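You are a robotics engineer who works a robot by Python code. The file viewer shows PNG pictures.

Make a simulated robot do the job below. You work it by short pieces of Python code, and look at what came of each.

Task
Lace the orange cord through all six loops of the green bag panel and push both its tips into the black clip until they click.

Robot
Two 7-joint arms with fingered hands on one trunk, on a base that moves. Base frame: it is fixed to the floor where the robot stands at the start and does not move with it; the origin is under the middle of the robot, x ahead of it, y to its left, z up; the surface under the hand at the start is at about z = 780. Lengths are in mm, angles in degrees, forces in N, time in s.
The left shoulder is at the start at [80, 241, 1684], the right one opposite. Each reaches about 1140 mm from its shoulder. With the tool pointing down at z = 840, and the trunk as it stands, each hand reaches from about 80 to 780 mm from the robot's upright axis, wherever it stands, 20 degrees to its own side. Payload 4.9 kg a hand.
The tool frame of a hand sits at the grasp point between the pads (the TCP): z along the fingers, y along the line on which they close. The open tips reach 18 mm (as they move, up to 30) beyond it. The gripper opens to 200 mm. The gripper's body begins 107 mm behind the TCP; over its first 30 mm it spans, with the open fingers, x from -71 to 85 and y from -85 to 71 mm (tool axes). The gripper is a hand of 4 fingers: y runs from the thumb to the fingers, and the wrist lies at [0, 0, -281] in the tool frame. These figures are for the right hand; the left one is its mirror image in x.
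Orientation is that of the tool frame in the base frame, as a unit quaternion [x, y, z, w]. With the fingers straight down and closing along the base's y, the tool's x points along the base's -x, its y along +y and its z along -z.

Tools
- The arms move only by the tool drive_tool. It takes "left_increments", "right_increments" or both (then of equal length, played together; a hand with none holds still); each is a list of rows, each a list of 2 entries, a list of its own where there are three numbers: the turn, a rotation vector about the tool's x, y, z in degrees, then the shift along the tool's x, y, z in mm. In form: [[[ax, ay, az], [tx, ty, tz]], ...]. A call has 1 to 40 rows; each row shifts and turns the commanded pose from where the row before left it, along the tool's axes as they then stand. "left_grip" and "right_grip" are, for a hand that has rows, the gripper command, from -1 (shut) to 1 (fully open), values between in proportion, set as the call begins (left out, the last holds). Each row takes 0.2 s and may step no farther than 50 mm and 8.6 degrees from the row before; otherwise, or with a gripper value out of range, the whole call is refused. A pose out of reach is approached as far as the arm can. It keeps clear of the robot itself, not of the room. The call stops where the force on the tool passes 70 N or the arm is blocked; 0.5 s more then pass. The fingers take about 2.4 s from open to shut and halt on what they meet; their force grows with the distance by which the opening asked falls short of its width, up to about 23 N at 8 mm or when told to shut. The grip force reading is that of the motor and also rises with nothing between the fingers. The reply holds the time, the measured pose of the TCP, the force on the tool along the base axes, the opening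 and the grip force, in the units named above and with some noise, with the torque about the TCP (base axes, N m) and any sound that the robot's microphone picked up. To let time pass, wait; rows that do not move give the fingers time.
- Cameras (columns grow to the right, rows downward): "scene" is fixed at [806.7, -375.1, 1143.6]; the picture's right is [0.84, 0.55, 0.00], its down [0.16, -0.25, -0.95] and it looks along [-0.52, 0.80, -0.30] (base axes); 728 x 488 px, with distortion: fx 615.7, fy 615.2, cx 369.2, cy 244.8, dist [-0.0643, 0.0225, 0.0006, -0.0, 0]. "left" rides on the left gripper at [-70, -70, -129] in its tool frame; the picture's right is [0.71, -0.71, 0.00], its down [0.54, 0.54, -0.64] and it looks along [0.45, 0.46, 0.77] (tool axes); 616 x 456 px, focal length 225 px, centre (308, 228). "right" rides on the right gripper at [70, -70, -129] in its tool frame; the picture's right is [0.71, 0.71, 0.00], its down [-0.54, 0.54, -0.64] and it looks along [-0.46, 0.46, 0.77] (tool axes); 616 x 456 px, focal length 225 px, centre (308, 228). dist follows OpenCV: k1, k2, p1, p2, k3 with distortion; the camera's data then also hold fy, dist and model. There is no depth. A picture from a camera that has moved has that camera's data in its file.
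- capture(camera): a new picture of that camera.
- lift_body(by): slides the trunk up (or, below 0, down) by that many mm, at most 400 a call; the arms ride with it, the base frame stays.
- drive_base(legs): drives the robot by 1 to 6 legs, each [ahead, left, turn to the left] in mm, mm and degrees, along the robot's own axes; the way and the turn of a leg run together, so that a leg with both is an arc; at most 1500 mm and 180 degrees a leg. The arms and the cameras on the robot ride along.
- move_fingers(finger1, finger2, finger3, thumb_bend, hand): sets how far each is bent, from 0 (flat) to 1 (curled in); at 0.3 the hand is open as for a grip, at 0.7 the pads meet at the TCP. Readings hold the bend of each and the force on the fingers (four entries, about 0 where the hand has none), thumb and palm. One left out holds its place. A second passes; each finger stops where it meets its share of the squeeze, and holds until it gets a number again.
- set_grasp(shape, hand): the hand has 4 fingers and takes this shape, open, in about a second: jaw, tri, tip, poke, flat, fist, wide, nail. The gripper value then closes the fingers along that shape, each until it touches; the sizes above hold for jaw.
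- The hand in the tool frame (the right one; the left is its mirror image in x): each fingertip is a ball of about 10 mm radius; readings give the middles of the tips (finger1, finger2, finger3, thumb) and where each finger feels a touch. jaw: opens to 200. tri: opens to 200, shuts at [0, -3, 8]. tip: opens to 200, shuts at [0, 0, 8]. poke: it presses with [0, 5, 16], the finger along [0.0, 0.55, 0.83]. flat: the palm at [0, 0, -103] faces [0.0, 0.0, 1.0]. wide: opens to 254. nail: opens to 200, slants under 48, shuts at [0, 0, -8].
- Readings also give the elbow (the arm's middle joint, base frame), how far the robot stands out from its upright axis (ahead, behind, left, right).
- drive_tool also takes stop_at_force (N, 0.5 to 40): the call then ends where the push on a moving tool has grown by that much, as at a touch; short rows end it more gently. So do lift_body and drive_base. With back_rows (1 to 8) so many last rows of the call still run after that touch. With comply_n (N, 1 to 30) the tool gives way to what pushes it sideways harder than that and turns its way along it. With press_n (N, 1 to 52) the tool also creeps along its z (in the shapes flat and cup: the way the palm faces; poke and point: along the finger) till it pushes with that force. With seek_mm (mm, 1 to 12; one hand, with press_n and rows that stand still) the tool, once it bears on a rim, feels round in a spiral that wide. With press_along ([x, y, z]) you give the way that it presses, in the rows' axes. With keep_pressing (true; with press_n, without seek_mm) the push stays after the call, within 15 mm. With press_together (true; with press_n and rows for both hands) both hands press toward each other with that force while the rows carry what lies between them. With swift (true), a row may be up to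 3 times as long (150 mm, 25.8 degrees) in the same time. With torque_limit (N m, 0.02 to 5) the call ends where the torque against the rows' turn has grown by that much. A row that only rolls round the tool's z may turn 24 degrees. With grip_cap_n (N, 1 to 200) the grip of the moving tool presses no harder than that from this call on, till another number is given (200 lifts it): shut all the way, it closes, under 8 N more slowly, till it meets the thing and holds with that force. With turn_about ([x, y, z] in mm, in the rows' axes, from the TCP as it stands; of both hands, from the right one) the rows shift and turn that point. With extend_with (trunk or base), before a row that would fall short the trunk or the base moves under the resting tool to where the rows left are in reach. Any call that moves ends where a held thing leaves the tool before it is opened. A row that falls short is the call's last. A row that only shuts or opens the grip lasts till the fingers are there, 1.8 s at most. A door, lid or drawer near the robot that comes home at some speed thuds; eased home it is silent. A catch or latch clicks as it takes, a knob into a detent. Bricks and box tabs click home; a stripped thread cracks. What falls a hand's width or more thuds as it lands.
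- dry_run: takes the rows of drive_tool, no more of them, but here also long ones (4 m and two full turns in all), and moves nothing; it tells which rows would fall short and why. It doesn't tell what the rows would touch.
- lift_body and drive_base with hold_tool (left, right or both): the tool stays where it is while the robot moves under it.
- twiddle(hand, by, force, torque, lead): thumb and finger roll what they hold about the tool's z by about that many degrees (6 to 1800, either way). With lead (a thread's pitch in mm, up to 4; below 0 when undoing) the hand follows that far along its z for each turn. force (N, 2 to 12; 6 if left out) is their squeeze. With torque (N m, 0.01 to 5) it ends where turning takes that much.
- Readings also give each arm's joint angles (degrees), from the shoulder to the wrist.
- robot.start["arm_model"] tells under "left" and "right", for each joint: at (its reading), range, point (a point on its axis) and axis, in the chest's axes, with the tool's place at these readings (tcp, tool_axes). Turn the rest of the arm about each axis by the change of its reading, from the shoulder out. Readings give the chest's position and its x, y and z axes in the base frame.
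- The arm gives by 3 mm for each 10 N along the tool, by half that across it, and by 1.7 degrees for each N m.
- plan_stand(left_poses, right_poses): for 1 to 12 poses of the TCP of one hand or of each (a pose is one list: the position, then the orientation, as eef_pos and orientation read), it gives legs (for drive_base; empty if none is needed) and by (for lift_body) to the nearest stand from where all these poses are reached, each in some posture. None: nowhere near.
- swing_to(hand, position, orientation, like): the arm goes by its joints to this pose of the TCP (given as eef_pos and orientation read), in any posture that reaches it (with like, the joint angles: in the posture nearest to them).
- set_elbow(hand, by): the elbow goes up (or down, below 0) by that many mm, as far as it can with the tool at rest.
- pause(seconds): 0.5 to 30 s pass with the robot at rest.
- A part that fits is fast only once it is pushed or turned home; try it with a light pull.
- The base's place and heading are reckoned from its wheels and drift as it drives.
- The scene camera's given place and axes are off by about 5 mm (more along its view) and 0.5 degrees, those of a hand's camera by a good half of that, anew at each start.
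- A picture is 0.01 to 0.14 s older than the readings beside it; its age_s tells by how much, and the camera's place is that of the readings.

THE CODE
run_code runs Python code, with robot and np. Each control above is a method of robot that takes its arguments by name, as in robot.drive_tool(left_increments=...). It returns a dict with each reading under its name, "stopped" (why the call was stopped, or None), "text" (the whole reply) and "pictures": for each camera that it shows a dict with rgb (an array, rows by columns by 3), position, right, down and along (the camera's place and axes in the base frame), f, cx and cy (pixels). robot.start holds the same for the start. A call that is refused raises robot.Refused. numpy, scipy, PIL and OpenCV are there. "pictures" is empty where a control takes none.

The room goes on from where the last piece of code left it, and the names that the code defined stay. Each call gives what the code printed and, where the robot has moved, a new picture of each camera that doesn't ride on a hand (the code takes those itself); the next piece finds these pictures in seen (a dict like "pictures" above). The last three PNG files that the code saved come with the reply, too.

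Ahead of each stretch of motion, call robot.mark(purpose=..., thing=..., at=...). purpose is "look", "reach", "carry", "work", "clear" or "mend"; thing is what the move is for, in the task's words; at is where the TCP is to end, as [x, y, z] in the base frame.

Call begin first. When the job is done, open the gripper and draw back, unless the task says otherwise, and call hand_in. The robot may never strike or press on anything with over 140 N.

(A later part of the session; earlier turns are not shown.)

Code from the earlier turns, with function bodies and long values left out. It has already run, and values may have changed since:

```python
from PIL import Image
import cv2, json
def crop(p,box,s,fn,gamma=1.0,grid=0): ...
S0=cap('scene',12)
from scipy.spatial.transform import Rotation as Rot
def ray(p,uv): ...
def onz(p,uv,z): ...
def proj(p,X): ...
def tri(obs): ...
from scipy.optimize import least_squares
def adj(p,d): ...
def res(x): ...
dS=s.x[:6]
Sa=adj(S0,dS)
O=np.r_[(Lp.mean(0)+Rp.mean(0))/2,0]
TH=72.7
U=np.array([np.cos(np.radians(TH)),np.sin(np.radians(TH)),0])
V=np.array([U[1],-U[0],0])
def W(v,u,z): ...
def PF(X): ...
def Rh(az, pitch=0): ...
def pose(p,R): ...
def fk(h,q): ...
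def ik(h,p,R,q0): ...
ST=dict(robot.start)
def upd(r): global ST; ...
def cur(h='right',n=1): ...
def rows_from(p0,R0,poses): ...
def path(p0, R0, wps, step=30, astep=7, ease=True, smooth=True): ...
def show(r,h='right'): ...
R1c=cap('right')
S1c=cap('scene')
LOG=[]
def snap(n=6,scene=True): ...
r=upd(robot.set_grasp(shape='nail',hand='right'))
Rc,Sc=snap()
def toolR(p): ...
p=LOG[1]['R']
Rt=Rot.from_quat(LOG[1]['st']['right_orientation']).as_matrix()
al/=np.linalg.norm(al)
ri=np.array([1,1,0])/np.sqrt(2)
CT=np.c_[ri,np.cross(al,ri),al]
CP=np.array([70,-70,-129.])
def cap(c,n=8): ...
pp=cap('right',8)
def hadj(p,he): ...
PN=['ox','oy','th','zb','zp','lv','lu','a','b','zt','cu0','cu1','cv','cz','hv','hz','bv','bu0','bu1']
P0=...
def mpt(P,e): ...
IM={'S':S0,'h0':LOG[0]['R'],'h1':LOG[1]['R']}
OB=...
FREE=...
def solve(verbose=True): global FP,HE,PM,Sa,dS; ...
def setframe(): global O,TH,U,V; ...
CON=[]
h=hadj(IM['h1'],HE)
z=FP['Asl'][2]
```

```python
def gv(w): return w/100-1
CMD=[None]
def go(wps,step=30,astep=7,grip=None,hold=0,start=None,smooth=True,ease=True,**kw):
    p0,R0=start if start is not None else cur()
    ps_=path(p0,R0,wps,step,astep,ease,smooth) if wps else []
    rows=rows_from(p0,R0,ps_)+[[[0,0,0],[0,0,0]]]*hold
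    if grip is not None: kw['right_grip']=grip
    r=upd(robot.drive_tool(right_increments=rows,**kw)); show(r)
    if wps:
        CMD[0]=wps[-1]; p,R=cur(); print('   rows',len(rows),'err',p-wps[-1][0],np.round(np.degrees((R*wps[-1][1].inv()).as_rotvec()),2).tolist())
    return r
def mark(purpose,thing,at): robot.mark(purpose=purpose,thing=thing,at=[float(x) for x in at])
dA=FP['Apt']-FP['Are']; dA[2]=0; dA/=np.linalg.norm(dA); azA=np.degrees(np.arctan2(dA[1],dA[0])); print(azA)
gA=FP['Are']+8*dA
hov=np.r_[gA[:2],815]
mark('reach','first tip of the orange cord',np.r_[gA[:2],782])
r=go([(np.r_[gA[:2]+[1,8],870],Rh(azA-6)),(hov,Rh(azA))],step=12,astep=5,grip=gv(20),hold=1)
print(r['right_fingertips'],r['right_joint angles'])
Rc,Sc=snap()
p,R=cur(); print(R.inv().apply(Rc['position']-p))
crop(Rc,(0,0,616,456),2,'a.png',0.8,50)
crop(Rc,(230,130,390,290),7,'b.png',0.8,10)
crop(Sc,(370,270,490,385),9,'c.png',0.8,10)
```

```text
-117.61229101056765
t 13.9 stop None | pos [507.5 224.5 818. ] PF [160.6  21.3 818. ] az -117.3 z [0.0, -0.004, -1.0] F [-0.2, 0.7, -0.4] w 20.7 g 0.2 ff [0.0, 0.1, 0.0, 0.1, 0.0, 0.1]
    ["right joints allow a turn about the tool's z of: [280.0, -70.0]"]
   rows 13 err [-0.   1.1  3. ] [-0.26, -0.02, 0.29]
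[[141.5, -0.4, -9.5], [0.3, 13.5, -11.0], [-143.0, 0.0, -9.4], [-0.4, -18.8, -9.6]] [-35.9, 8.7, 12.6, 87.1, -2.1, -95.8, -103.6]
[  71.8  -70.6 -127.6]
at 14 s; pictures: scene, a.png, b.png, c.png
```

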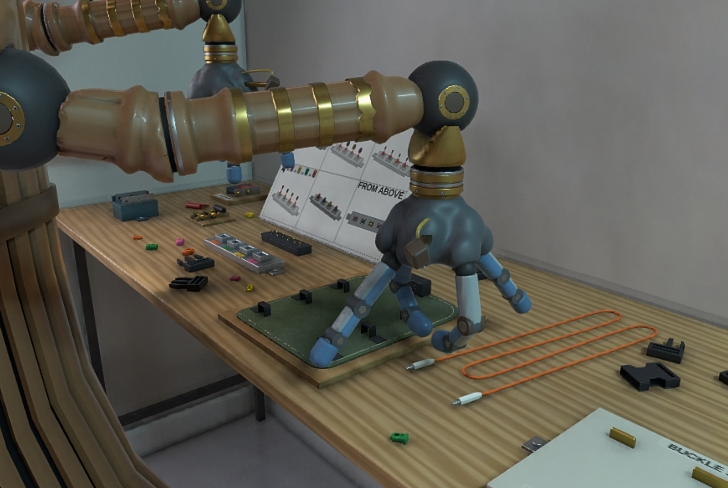

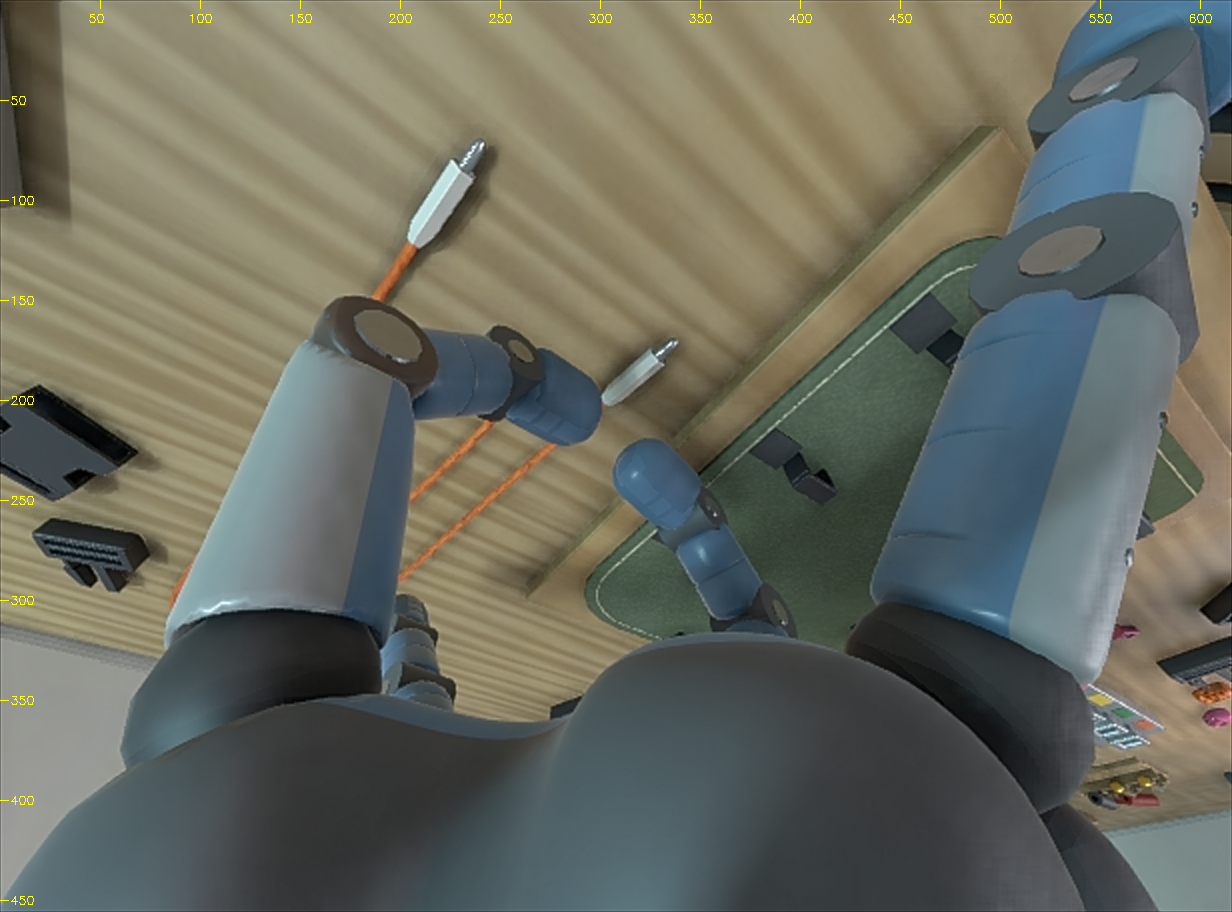

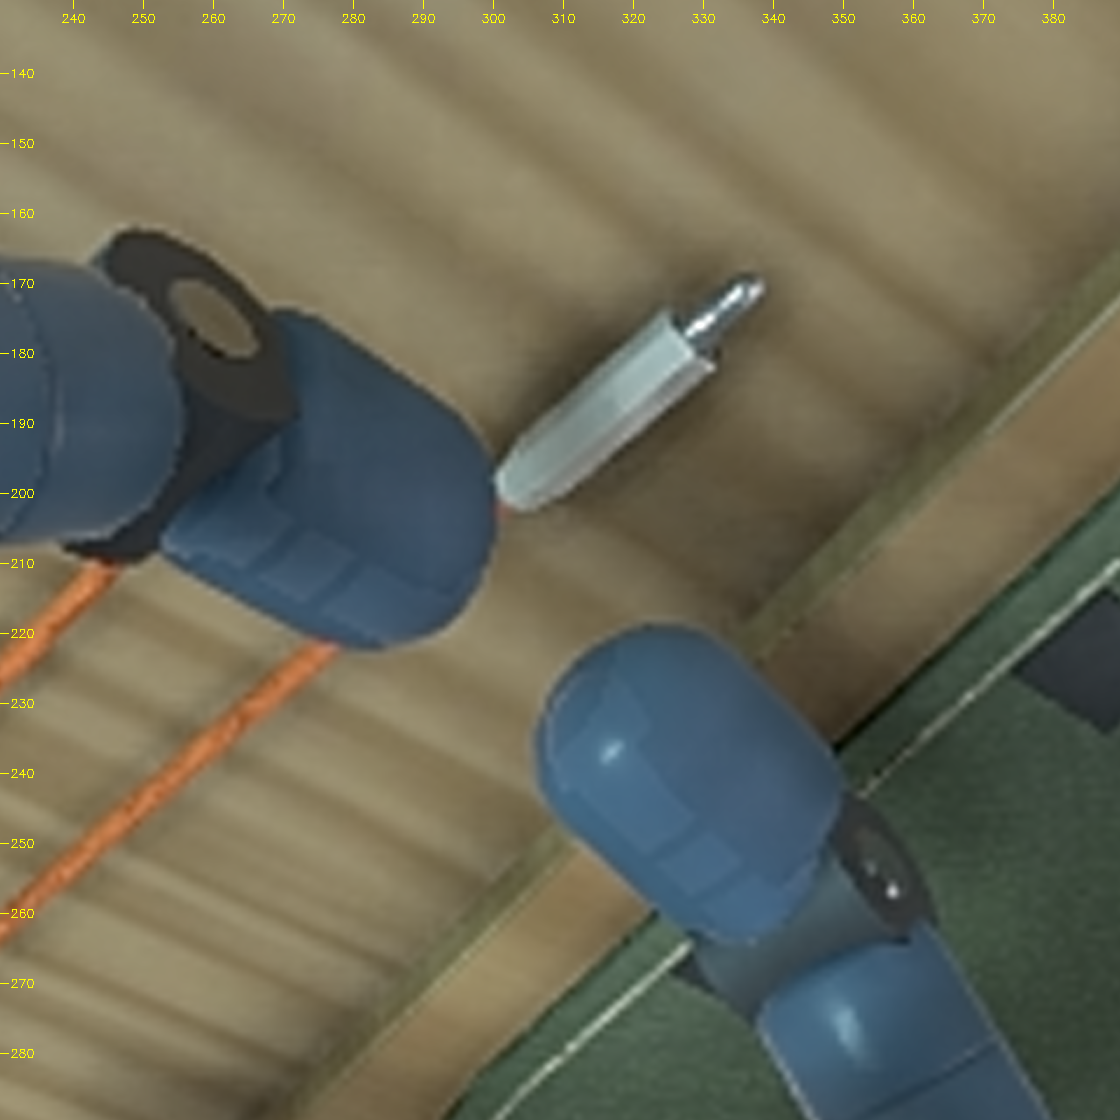

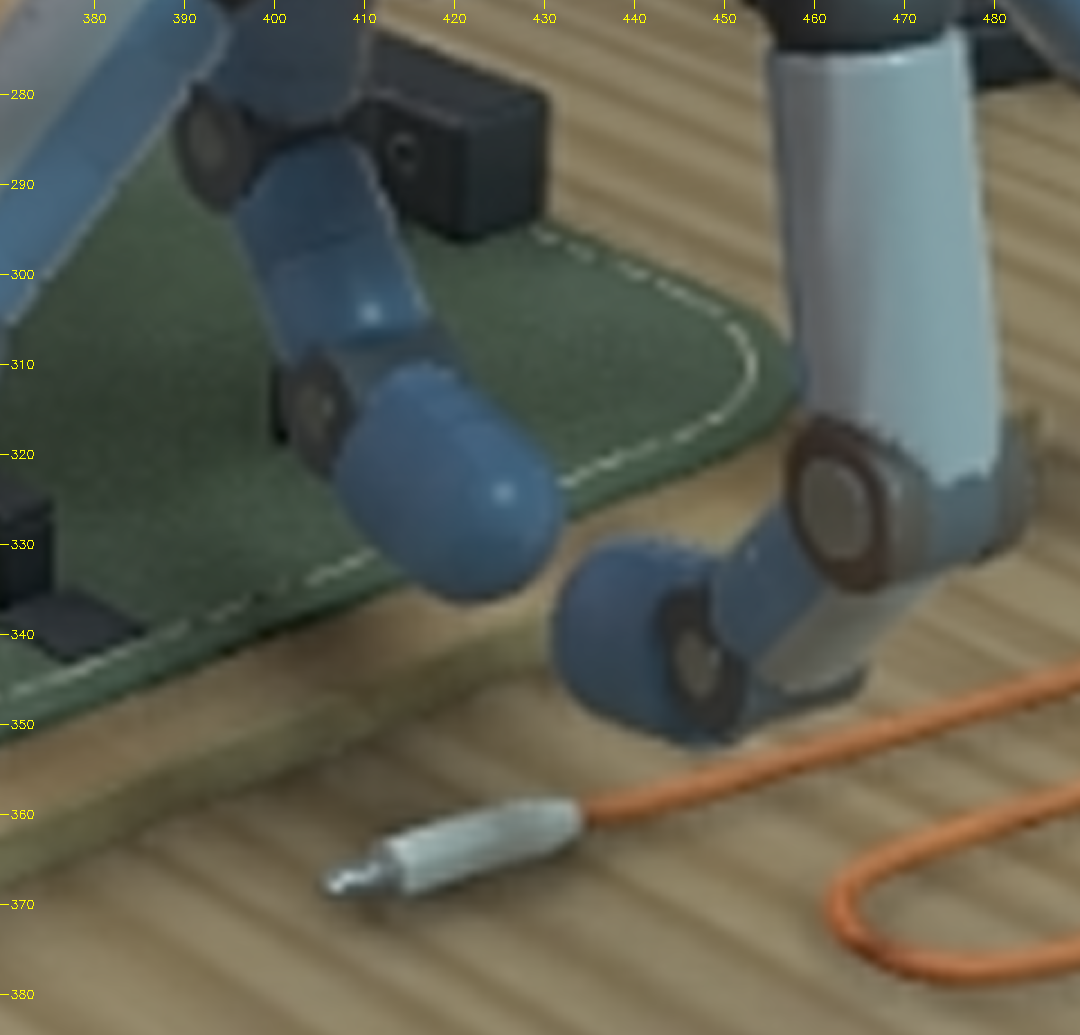

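```python
def over(p,box,s,fn,pts=[],lines=[],gamma=0.8,grid=10,circ=[]):
    b=crop(p,box,s,None,gamma,grid); f=lambda X:tuple(int(round(k)) for k in (proj(p,X)-np.array(box[:2]))*s+(s-1)/2)
    for X in pts: cv2.drawMarker(b,f(X),(255,0,0),cv2.MARKER_CROSS,10,1)
    for A,B in lines: cv2.line(b,f(A),f(B),(255,255,0),1,cv2.LINE_AA)
    for X,rad in circ: cv2.circle(b,f(X),int(rad*s*p['f']/((X-p['position'])@p['along'])),(0,255,255),1,cv2.LINE_AA)
    if fn: Image.fromarray(b).save(fn)
    return b
def campose(Rc):
    Rt=toolR(Rc); return Rc['position']-Rt@CP, Rot.from_matrix(Rt)
pc,Rcc=campose(Rc); print(pc,cur()[0],np.degrees((Rcc*cur()[1].inv()).as_rotvec()))
tips=pc+Rcc.apply(np.array(ST['right_fingertips']))
h=hadj(Rc,HE); Sx=adj(Sc,dS)
over(h,(200,130,410,310),6,'a.png',list(tips)+[pc,FP['Apt'],FP['Are']],circ=[(t,10) for t in tips])
over(Sx,(295,240,545,390),6,'b.png',list(tips)+[pc,FP['Apt'],FP['Are']],circ=[(t,10) for t in tips]);
print(ST['text'])
```

```text
[507.2 223.  816.8] [507.5 224.5 818. ] [ 0.1  0.  -0.1]
time_s: 13.9
left_eef_pos: [-17.3, 423.3, 949.8]
left_orientation: [-0.427, 0.904, 0.001, 0.0]
left_force: [-0.7, 0.5, -0.5]
left_wrist_torque: [0.0, -0.04, 0.0]
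left_width: 199.9
left_grip_force: 0.1
left_shape: jaw
left_bend: [0.3, 0.3, 0.3, 0.3]
left_finger forces: [0.0, 0.0, 0.0, 0.0, 0.1, 0.0]
left_fingertips: [[-109.4, 0.2, 7.5], [0.0, 110.0, 8.4], [110.6, -0.3, 7.9], [-0.3, -110.3, 7.5]]
left_joint angles: [1.0, -47.6, 27.0, 143.7, 19.7, -98.8, 97.9]
left_elbow: [-313.7, 131.1, 1207.5]
right_eef_pos: [507.5, 224.5, 818.0]
right_orientation: [-0.52, 0.854, -0.002, -0.001]
right_force: [-0.2, 0.7, -0.4]
right_wrist_torque: [0.01, 0.01, 0.03]
right_width: 20.7
right_grip_force: 0.2
right_shape: nail
right_bend: [0.0, 0.74, 0.0, 0.6]
right_finger forces: [0.0, 0.1, 0.0, 0.1, 0.0, 0.1]
right_fingertips: [[141.5, -0.4, -9.5], [0.3, 13.5, -11.0], [-143.0, 0.0, -9.4], [-0.4, -18.8, -9.6]]
right_joint angles: [-35.9, 8.7, 12.6, 87.1, -2.1, -95.8, -103.6]
right_elbow: [235.6, -90.1, 1098.9]
right joints allow a turn about the tool's z of: [280.0, -70.0]
trunk travel left (down, up): [-552.0, 288.0]
robot x, y, heading: [-0.7, -2.2, 26.0]
stands out: [684.0, 310.0, 503.0, 349.0]
chest position: [0.3, 1.4, 1535.2]
chest axes: [[0.9002, 0.4356, -0.0011], [-0.4356, 0.9002, -0.0009], [0.0006, 0.0013, 1.0]]
at 14 s; pictures: a.png, b.png
```

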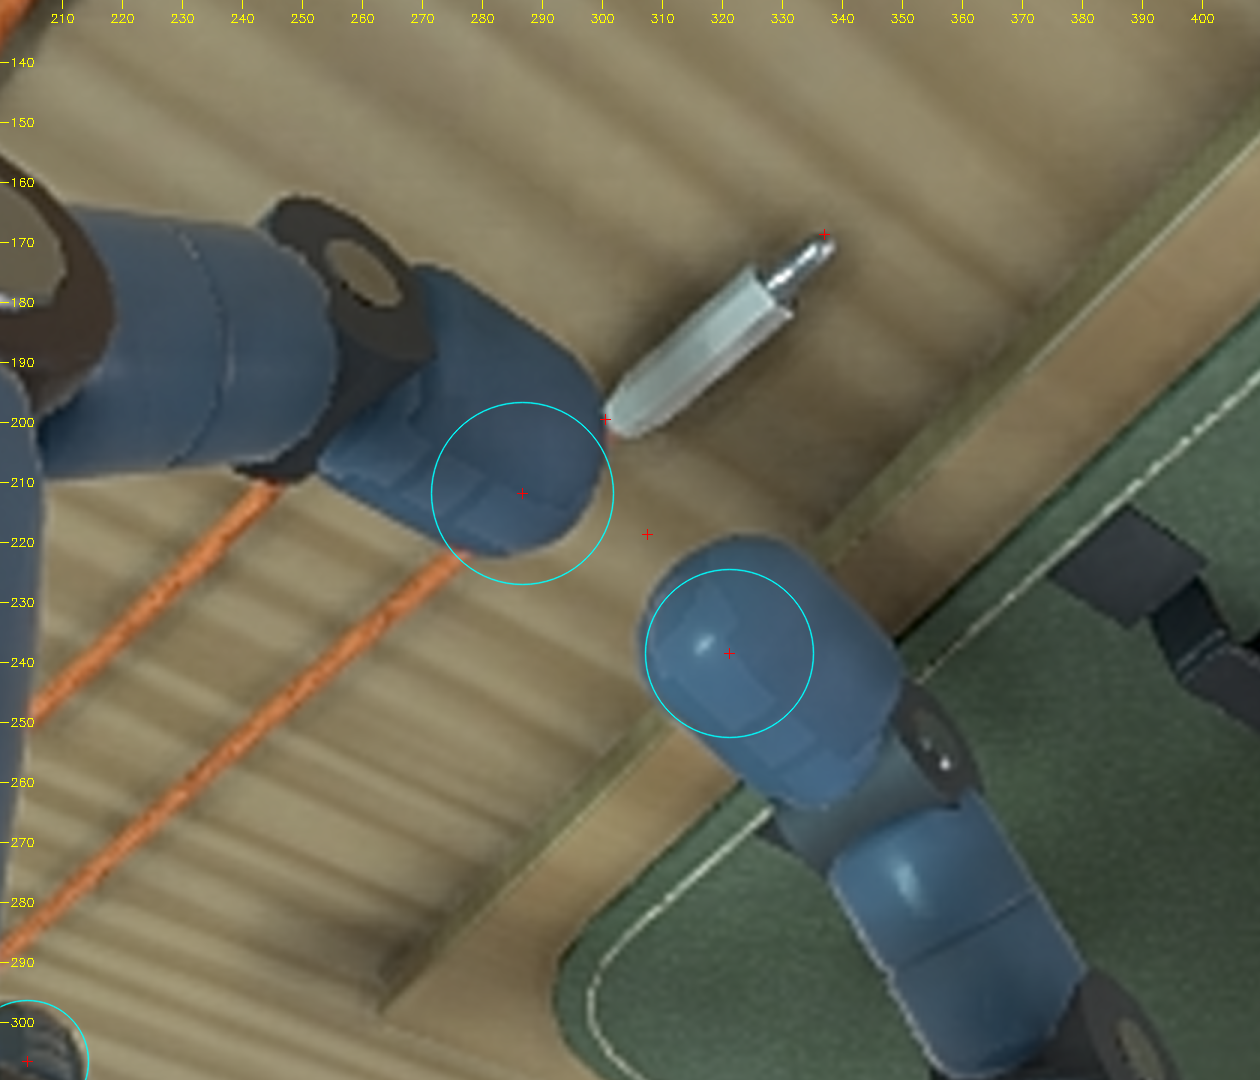

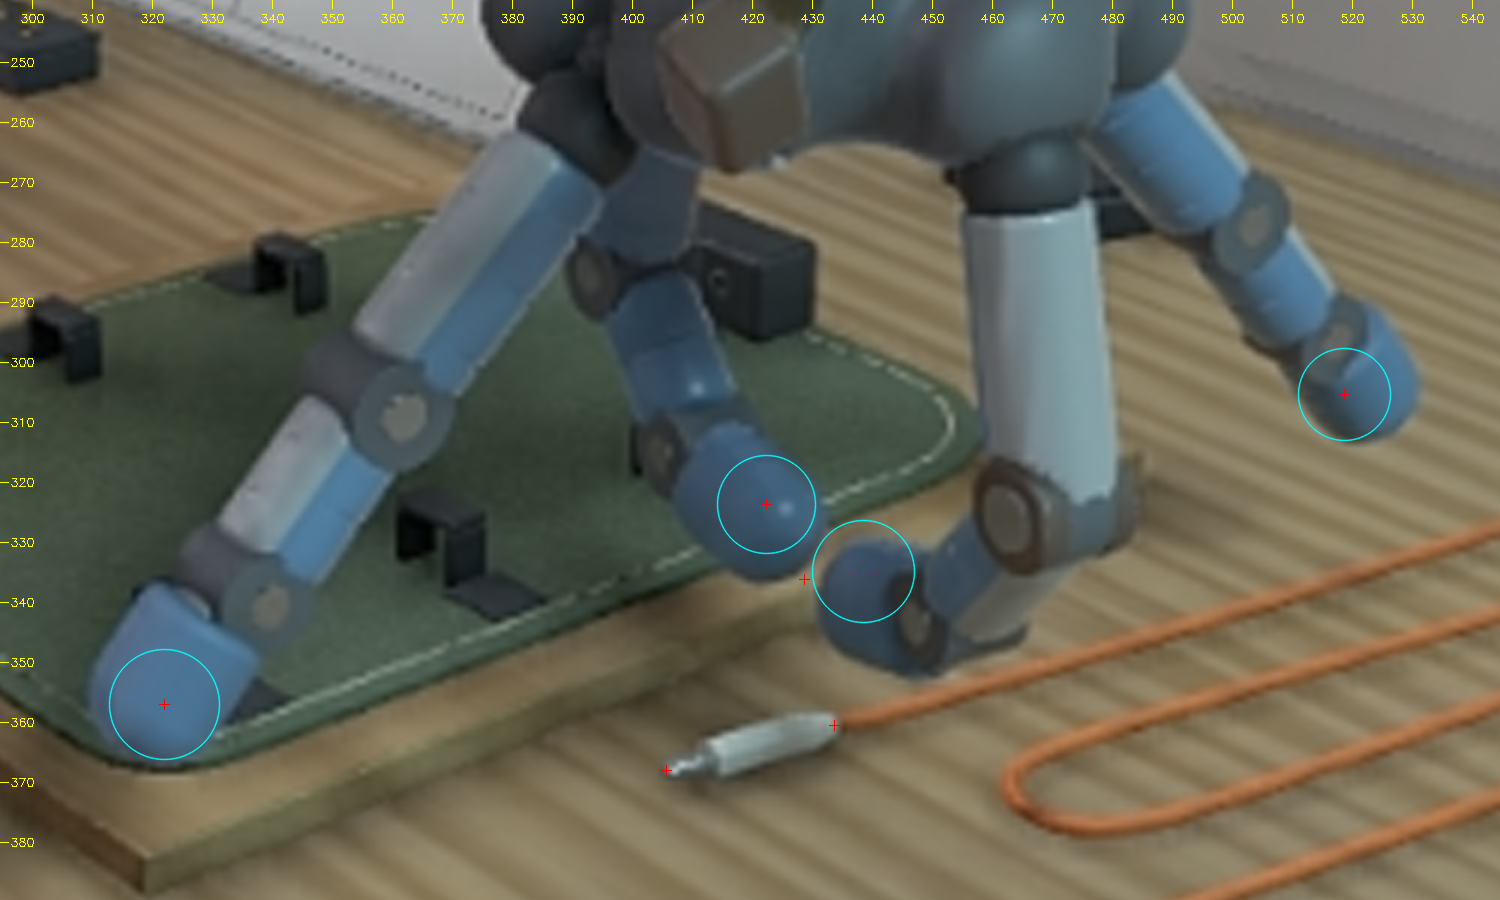

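```python
T=lambda X:Rcc.inv().apply(X-pc)
for n,a,b in [('f2 distal cap',(356,254),(405,315)),('f2 mid cap',(389,303),(393,286)),('th distal cap',(260,175),(447,343)),('th mid cap',(194,167),(462,325))]:
    X,e=tri([(h,a),(Sx,b)]); print(n,T(X),e)
# fingertip end spheres: fit circles to the outlines
def fitc(P):
    P=np.array(P,float); s=least_squares(lambda x:np.linalg.norm(P-x[:2],axis=1)-x[2],np.r_[P.mean(0),10]); return s.x
for n,a,b in [('f2',[(306.3,236),(308,228),(314,222),(323,218.7),(309,246),(331,221)],[(432,327),(430,332),(426,335.5),(421,336.5),(416,335),(431,321)]),('th',[(300.8,201),(299,211),(293,218),(284,222),(298,193),(291,186)],[(431,340),(432.5,334),(436,330.5),(441,329.3),(433,346.5)])]:
    ca_,cb=fitc(a),fitc(b); X,e=tri([(h,ca_[:2]),(Sx,cb[:2])]); print(n,T(X),e,ca_[2]*((X-h['position'])@h['along'])/h['f'],cb[2]*((X-Sx['position'])@Sx['along'])/Sx['f'])
IM['h2']=Rc
FREE['Apt'].append(('h2',(338,169.6))); FREE['Asl'].append(('h2',(327.9,178.2)))
FREE['Bpt'].append(('h2',(241.5,69.5))); FREE['Bre'].append(('h2',(207,122.5)))
crop(Rc,(350,110,520,280),7,'a.png',0.6,10)
crop(Rc,(180,55,270,145),9,'b.png',0.8,10);
```

```text
f2 distal cap [  9.4  39.7 -14.6] [array([-1.3, -0.1]), array([-0.8, -0.2])]
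f2 mid cap [ 14.5  59.7 -47.6] [array([-1.2, -0.8]), array([-0.5, -0.5])]
th distal cap [  9.9 -48.  -13.9] [array([-1. ,  0.5]), array([-0.5,  0.2])]
th mid cap [ 11.3 -74.4 -46.8] [array([-1.5,  0.9]), array([-0.5,  0.3])]
f2 [ 0.6 15.4 -7.5] [array([-0.4,  0.1]), array([-0.2, -0. ])] 12.519846207388174 12.996776212458993
th [ -0.5 -24.2  -5.1] [array([-0.7,  0.3]), array([-0.4,  0.1])] 12.678962546502877 12.413378579864165
at 14 s; pictures: a.png, b.png
```

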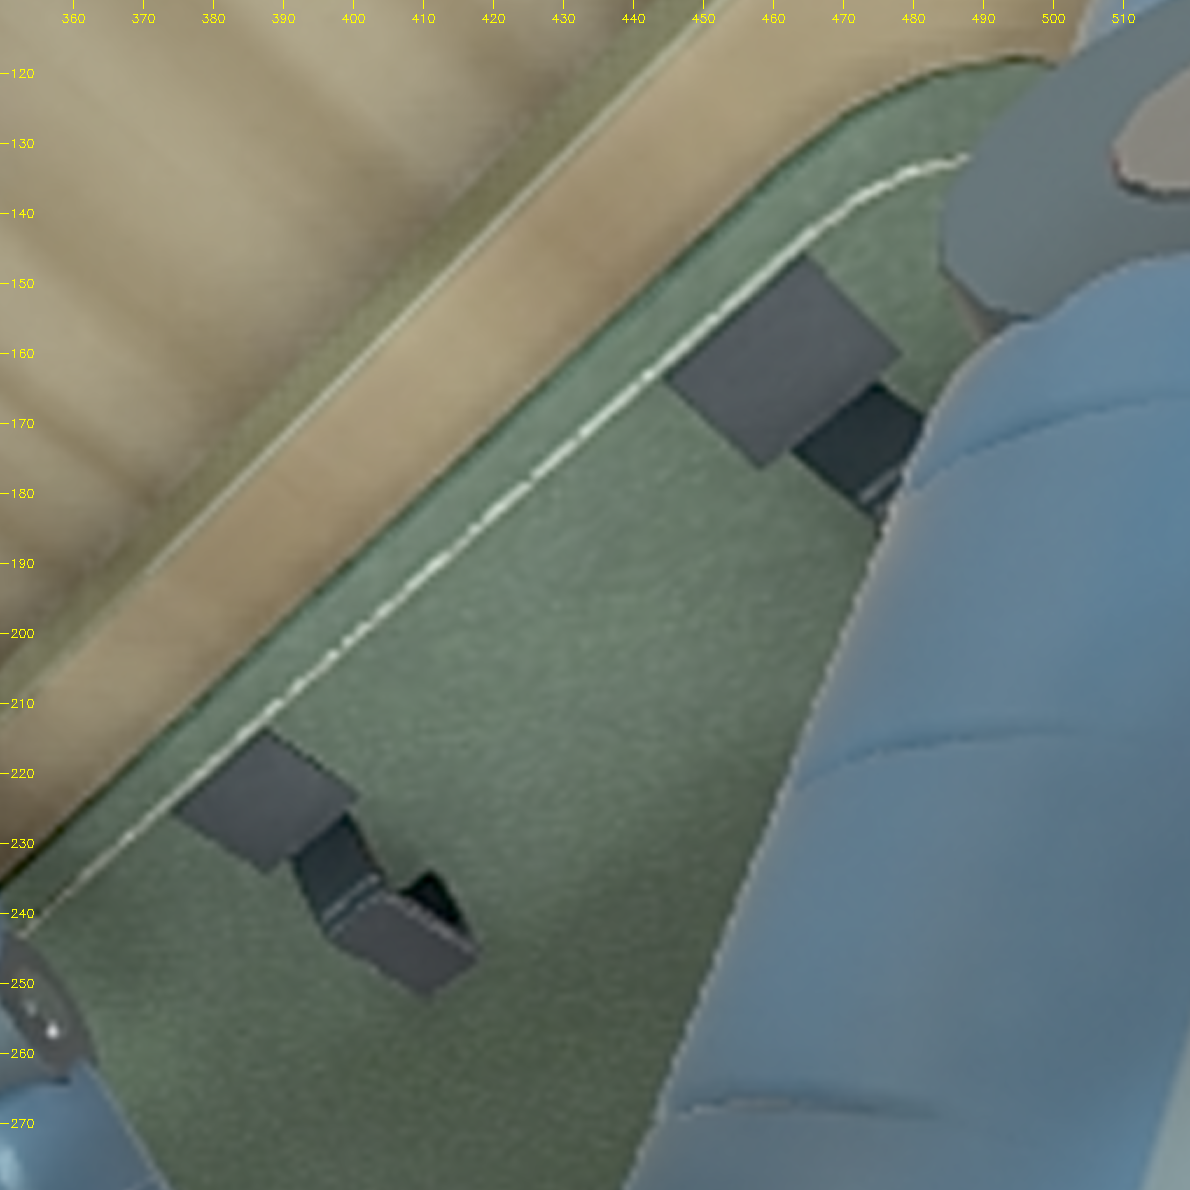

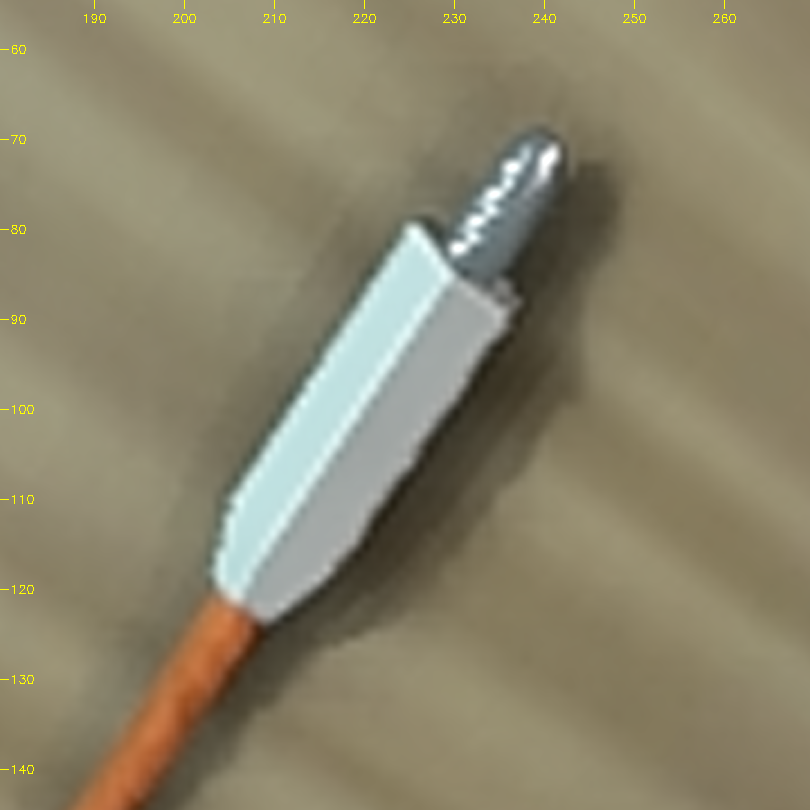

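```python
FREE['Bpt'][-1]=('h2',(240.6,68.8)); FREE['Bre'][-1]=('h2',(206,122))
OB+=[('h2','lv+a,-b,zp',(399,225.7)),('h2','lv+a,b,zp',(390.8,231.5)),('h2','lv-a,-b,zt',(418.3,245.8)),('h2','lv-a,b,zt',(410.5,252.2)),('h2','lv-a,-b,zp',(411.5,234)),('h2','lv+a,b,zt',(396,243)),('h2','lv+a,-lu-b,zp',(474.7,164)),('h2','lv+a,-lu+b,zp',(462.3,174)),('h2','bv,bu0,zb',(498,126)),('h2','bv,bu1,zb-bt',(263,297))]
solve()
for n in FP: print(n,FP[n],PF(FP[n]))
h=hadj(Rc,HE); zA=FP['Asl'][2]
pt=onz(h,(338,169.6),zA); re=onz(h,(301.8,201.3),zA); print(pt,re,np.linalg.norm(pt-re))
dA=(pt-re)/np.linalg.norm(pt-re); azA=np.degrees(np.arctan2(dA[1],dA[0])); print(azA)
YC=-3.3
def tcp_for(X,az,z): return np.r_[(X-Rh(az).apply([0,YC,0]))[:2],z]
g=tcp_for(pt-33*dA,azA,789)
mark('reach','first tip of the orange cord',np.r_[g[:2],784])
r=go([(g,Rh(azA))],step=8,start=(pc,Rcc))
r=go([],hold=3,press_n=3); print(r['right_fingertips'])
Rc,Sc=snap(); print(campose(Rc)[0])
crop(Rc,(250,150,370,270),8,'a.png',0.8,10)
crop(Sc,(380,310,480,390),10,'b.png',0.7,10);
```

```text
cost 275.95249536947404 {'ox': np.float64(345.3), 'oy': np.float64(251.8), 'th': np.float64(72.5), 'zb': np.float64(787.2), 'zp': np.float64(791.7), 'lv': np.float64(72.1), 'lu': np.float64(69.7), 'a': np.float64(9.5), 'b': np.float64(4.7), 'zt': np.float64(806.3), 'cu0': np.float64(139.8), 'cu1': np.float64(159.7), 'cv': np.float64(26.6), 'cz': np.float64(813.7), 'hv': np.float64(13.8), 'hz': np.float64(804.8), 'bv': np.float64(122.8), 'bu0': np.float64(-114.1), 'bu1': np.float64(173.1), 'bt': np.float64(5.6)}
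he [0.63, -0.02, 0.5, -0.08, 0.25, -0.09] ds [0.54, -1.25, 3.32, -0.46, 0.05, -0.42]
[(('h1', 'bv,bu1,zb'), [1.4, 0.2]), (('S', 'lv+a,lu-b,zp'), [0.9, 0.4]), (('S', 'bv,bu1,zb'), [0.3, -1.8]), (('S', '-bv,bu0,zb'), [1.3, -0.1]), (('S', 'bv,bu0,zb-bt'), [0.0, -1.4]), (('h2', 'lv-a,-b,zp'), [1.1, 0.8]), (('h2', 'bv,bu0,zb'), [-0.4, -57.5]), (('h2', 'bv,bu1,zb-bt'), [0.5, -1.4])]
Apt [490.7 193.8 782.7] [156.1 -11.6 782.7]
Asl [495.4 202.6 782.8] [158.   -1.8 782.8]
Are [509.5 229.8 781.9] [163.2  28.4 781.9]
Bpt [570.2 152.  782.9] [244.5 -27.5 782.9]
Bre [589.3 188.9 781.9] [251.6  13.5 781.9]
[490.9 193.7 782.8] [509.3 229.9 782.8] 40.63901580430791
-116.88728970904556
t 15.2 stop None | pos [502.1 225.6 789.4] PF [157.4  22.2 789.4] az -117.3 z [-0.0, -0.007, -1.0] F [-0.2, 0.3, -0.1] w 20.8 g 0.1 ff [0.1, 0.0, 0.0, 0.0, 0.0, 0.0]
    ["right joints allow a turn about the tool's z of: [280.0, -70.0]"]
   rows 5 err [-0.8  1.   0.4] [-0.41, 0.02, -0.44]
t 16.1 stop None | pos [503.8 225.8 786.9] PF [159.   22.9 786.9] az -117.0 z [-0.004, -0.0, -1.0] F [0.8, 0.1, 0.4] w 20.8 g 0.0 ff [0.0, 1.5, 0.0, 0.0, 0.0, 0.0]
    ["right joints allow a turn about the tool's z of: [280.0, -70.0]"]
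[[146.6, -0.5, -13.2], [-0.5, 19.8, -8.1], [-147.0, -0.2, -12.4], [0.0, -19.4, -8.1]]
[504.3 224.9 787.9]
at 16 s; pictures: scene, a.png, b.png
```

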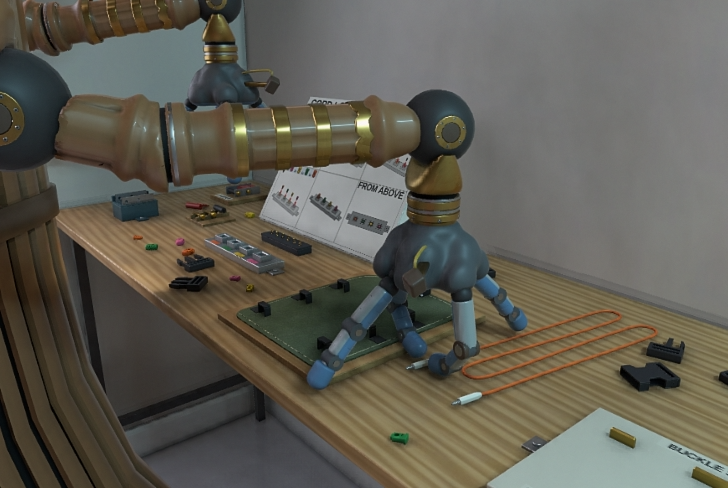

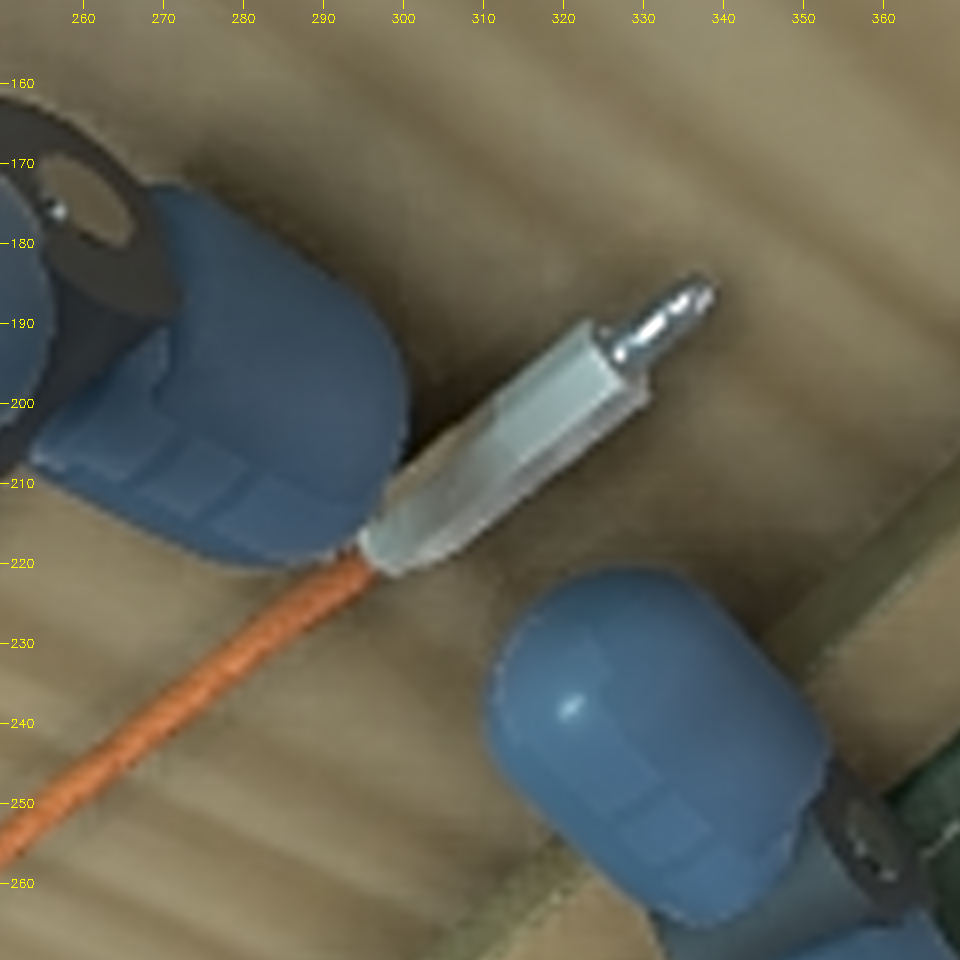

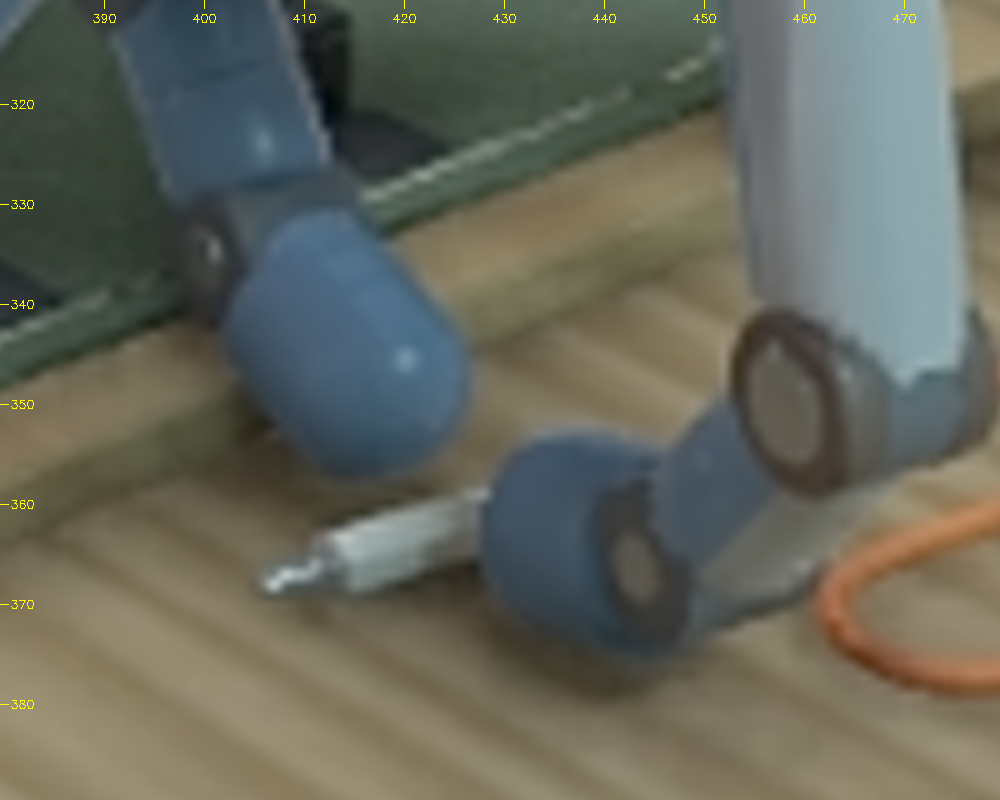

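```python
print([l for l in ST['text'].split('\n') if 'touch' in l])
OB=[o if o[2]!=(498,126) else ('h2','bv,bu0,zb',(498,63)) for o in OB]; solve()
YC=0
pc,Rcc=campose(Rc); h=hadj(Rc,HE); T=lambda X:Rcc.inv().apply(X-pc)
print(T(onz(h,(338.7,184.8),782.7)),T(onz(h,(296.3,219),782.7)))
r=upd(robot.drive_tool(right_increments=[[[0,0,0],[0,-2.5,0]],[[0,0,0],[0,-2.5,0]]]+[[[0,0,0],[0,0,0]]]*4,press_n=3)); show(r); print(r['right_fingertips'],[l for l in ST['text'].split('\n') if 'touch' in l])
Rc,Sc=snap(); print(campose(Rc)[0])
crop(Rc,(250,150,370,270),8,'a.png',0.8,10)
crop(Sc,(380,310,480,390),10,'b.png',0.7,10);
```

```text
['right_touch: [-, [0.1, 35.5, -2.5], -, -]']
cost 50.86144265737803 {'ox': np.float64(345.9), 'oy': np.float64(251.3), 'th': np.float64(72.8), 'zb': np.float64(787.1), 'zp': np.float64(792.1), 'lv': np.float64(71.5), 'lu': np.float64(69.7), 'a': np.float64(9.5), 'b': np.float64(4.7), 'zt': np.float64(806.5), 'cu0': np.float64(139.9), 'cu1': np.float64(160.0), 'cv': np.float64(26.5), 'cz': np.float64(814.0), 'hv': np.float64(13.8), 'hz': np.float64(805.2), 'bv': np.float64(123.7), 'bu0': np.float64(-115.8), 'bu1': np.float64(172.7), 'bt': np.float64(5.2)}
he [0.6, 0.12, 0.4, -0.06, 0.24, -0.08] ds [1.18, -2.94, 2.57, -0.28, -0.06, -0.36]
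[(('S', 'bv,bu1,zb'), [0.6, -1.2]), (('S', 'bv,bu0,zb-bt'), [0.1, -1.0]), (('h2', 'lv-a,-b,zp'), [1.2, 0.9]), (('h2', 'bv,bu1,zb-bt'), [0.1, -1.5])]
[33.4 -2.8  5.1] [-7.6 -3.1  5.2]
t 17.7 stop None | pos [507.6 223.3 784.7] PF [162.7  21.2 784.7] az -116.9 z [-0.008, 0.002, -1.0] F [-0.5, 0.0, 2.8] w 20.3 g 0.0 ff [0.0, 2.3, 0.0, 0.0, 0.1, 0.0]
    ["right joints allow a turn about the tool's z of: [280.0, -70.0]"]
[[146.6, -0.5, -13.2], [-0.5, 19.8, -8.1], [-147.0, -0.2, -12.4], [0.0, -19.4, -8.1]] ['right_touch: [-, [0.6, 41.0, -3.9], -, -]']
[508.5 223.  785.4]
at 18 s; pictures: scene, a.png, b.png
```

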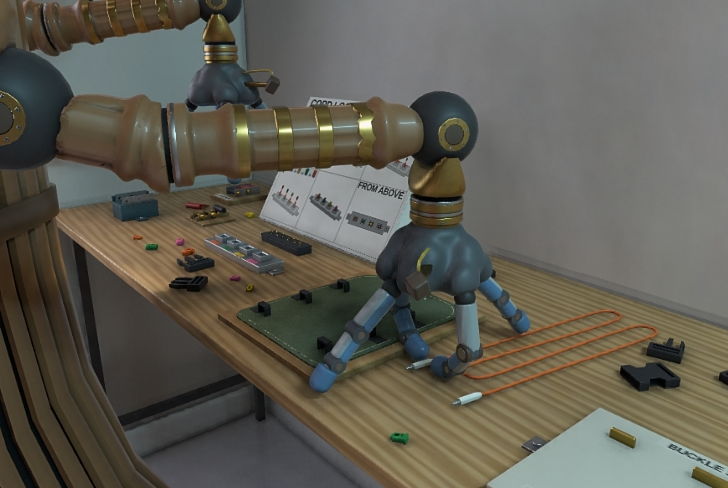

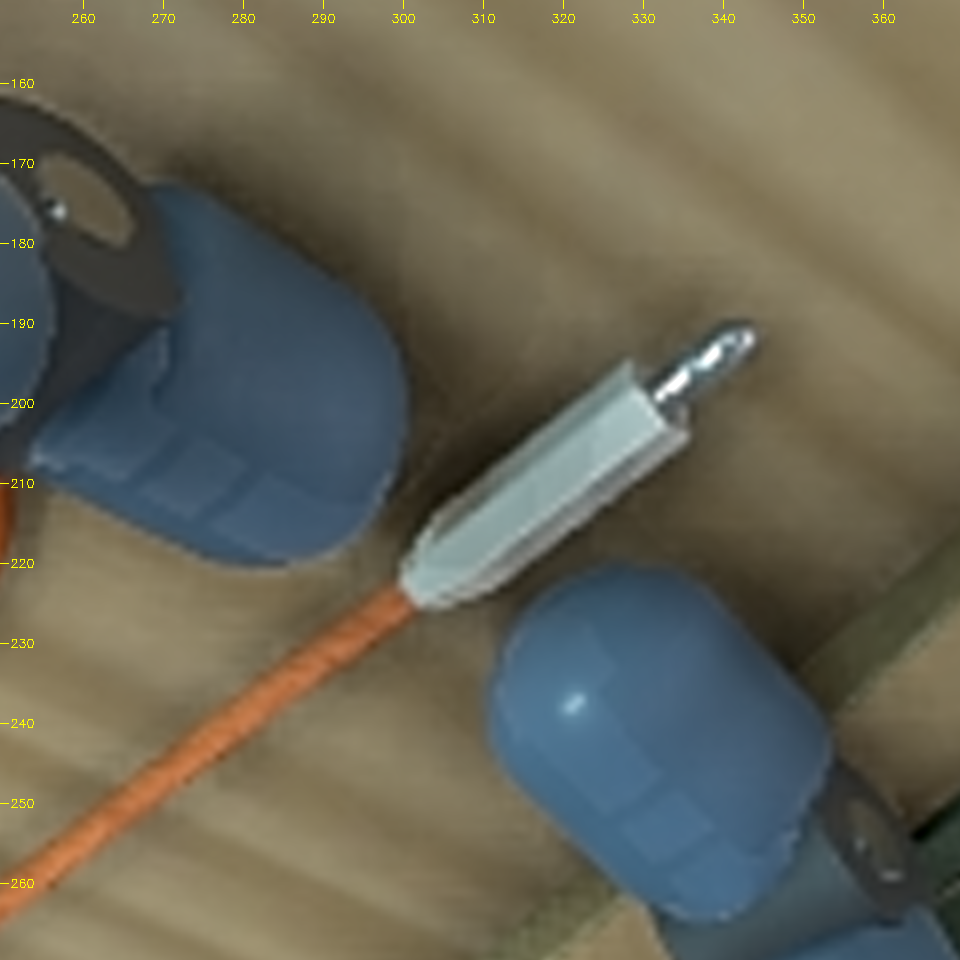

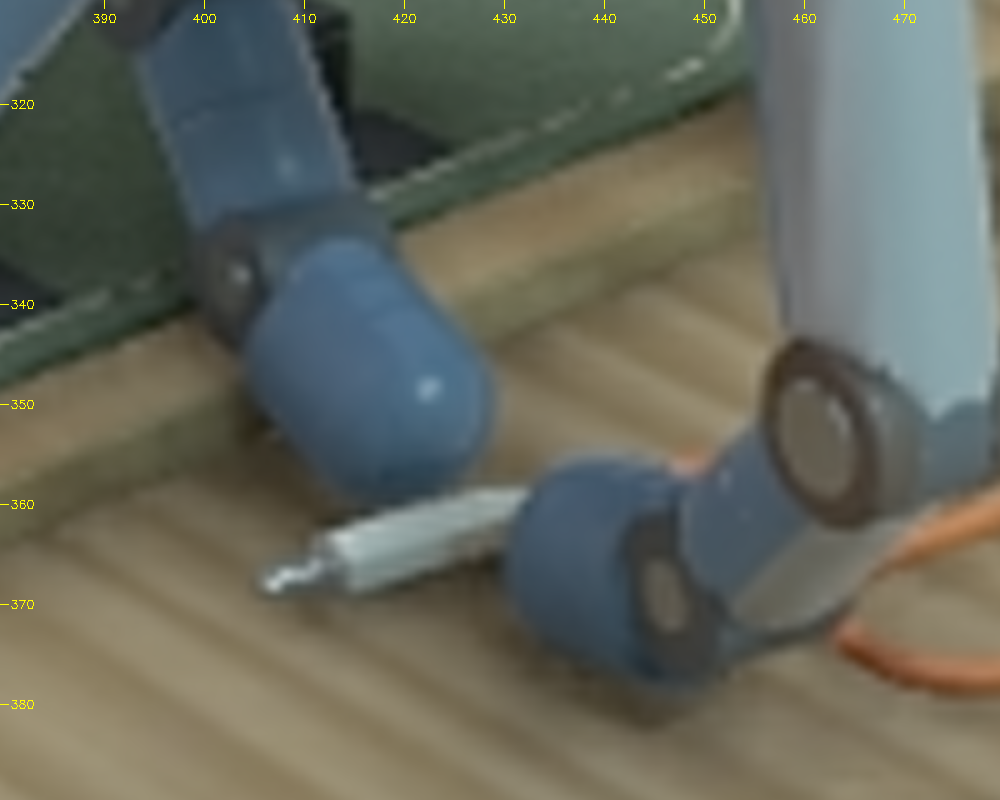

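```python
def tch(): print('   tips',ST['right_fingertips'],[l for l in ST['text'].split('\n') if 'touch' in l])
r=go([],hold=5,grip=-1,grip_cap_n=5,press_n=3); tch()
Rc,Sc=snap(); print(campose(Rc)[0])
crop(Rc,(250,150,370,270),8,'a.png',0.8,10)
crop(Sc,(380,310,480,390),10,'b.png',0.7,10);
```

```text
t 20.4 stop None | pos [508.  223.3 788.1] PF [163.1  21.3 788.1] az -117.0 z [-0.007, 0.003, -1.0] F [0.9, 0.1, 6.2] w 0.6 g 5.2 ff [3.1, 4.2, 0.0, 0.0, 4.1, 0.1]
    ["right joints allow a turn about the tool's z of: [280.0, -70.0]"]
   tips [[128.0, 0.8, -0.2], [-0.3, 9.6, -8.1], [-132.9, -0.5, -3.3], [0.6, -9.4, -8.0]] ['right_touch: [[128.2, 0.0, 8.1], [-0.2, 2.6, 0.3], -, [0.2, -3.1, -0.3]]']
[507.2 222.9 787.8]
at 20 s; pictures: scene, a.png, b.png
```

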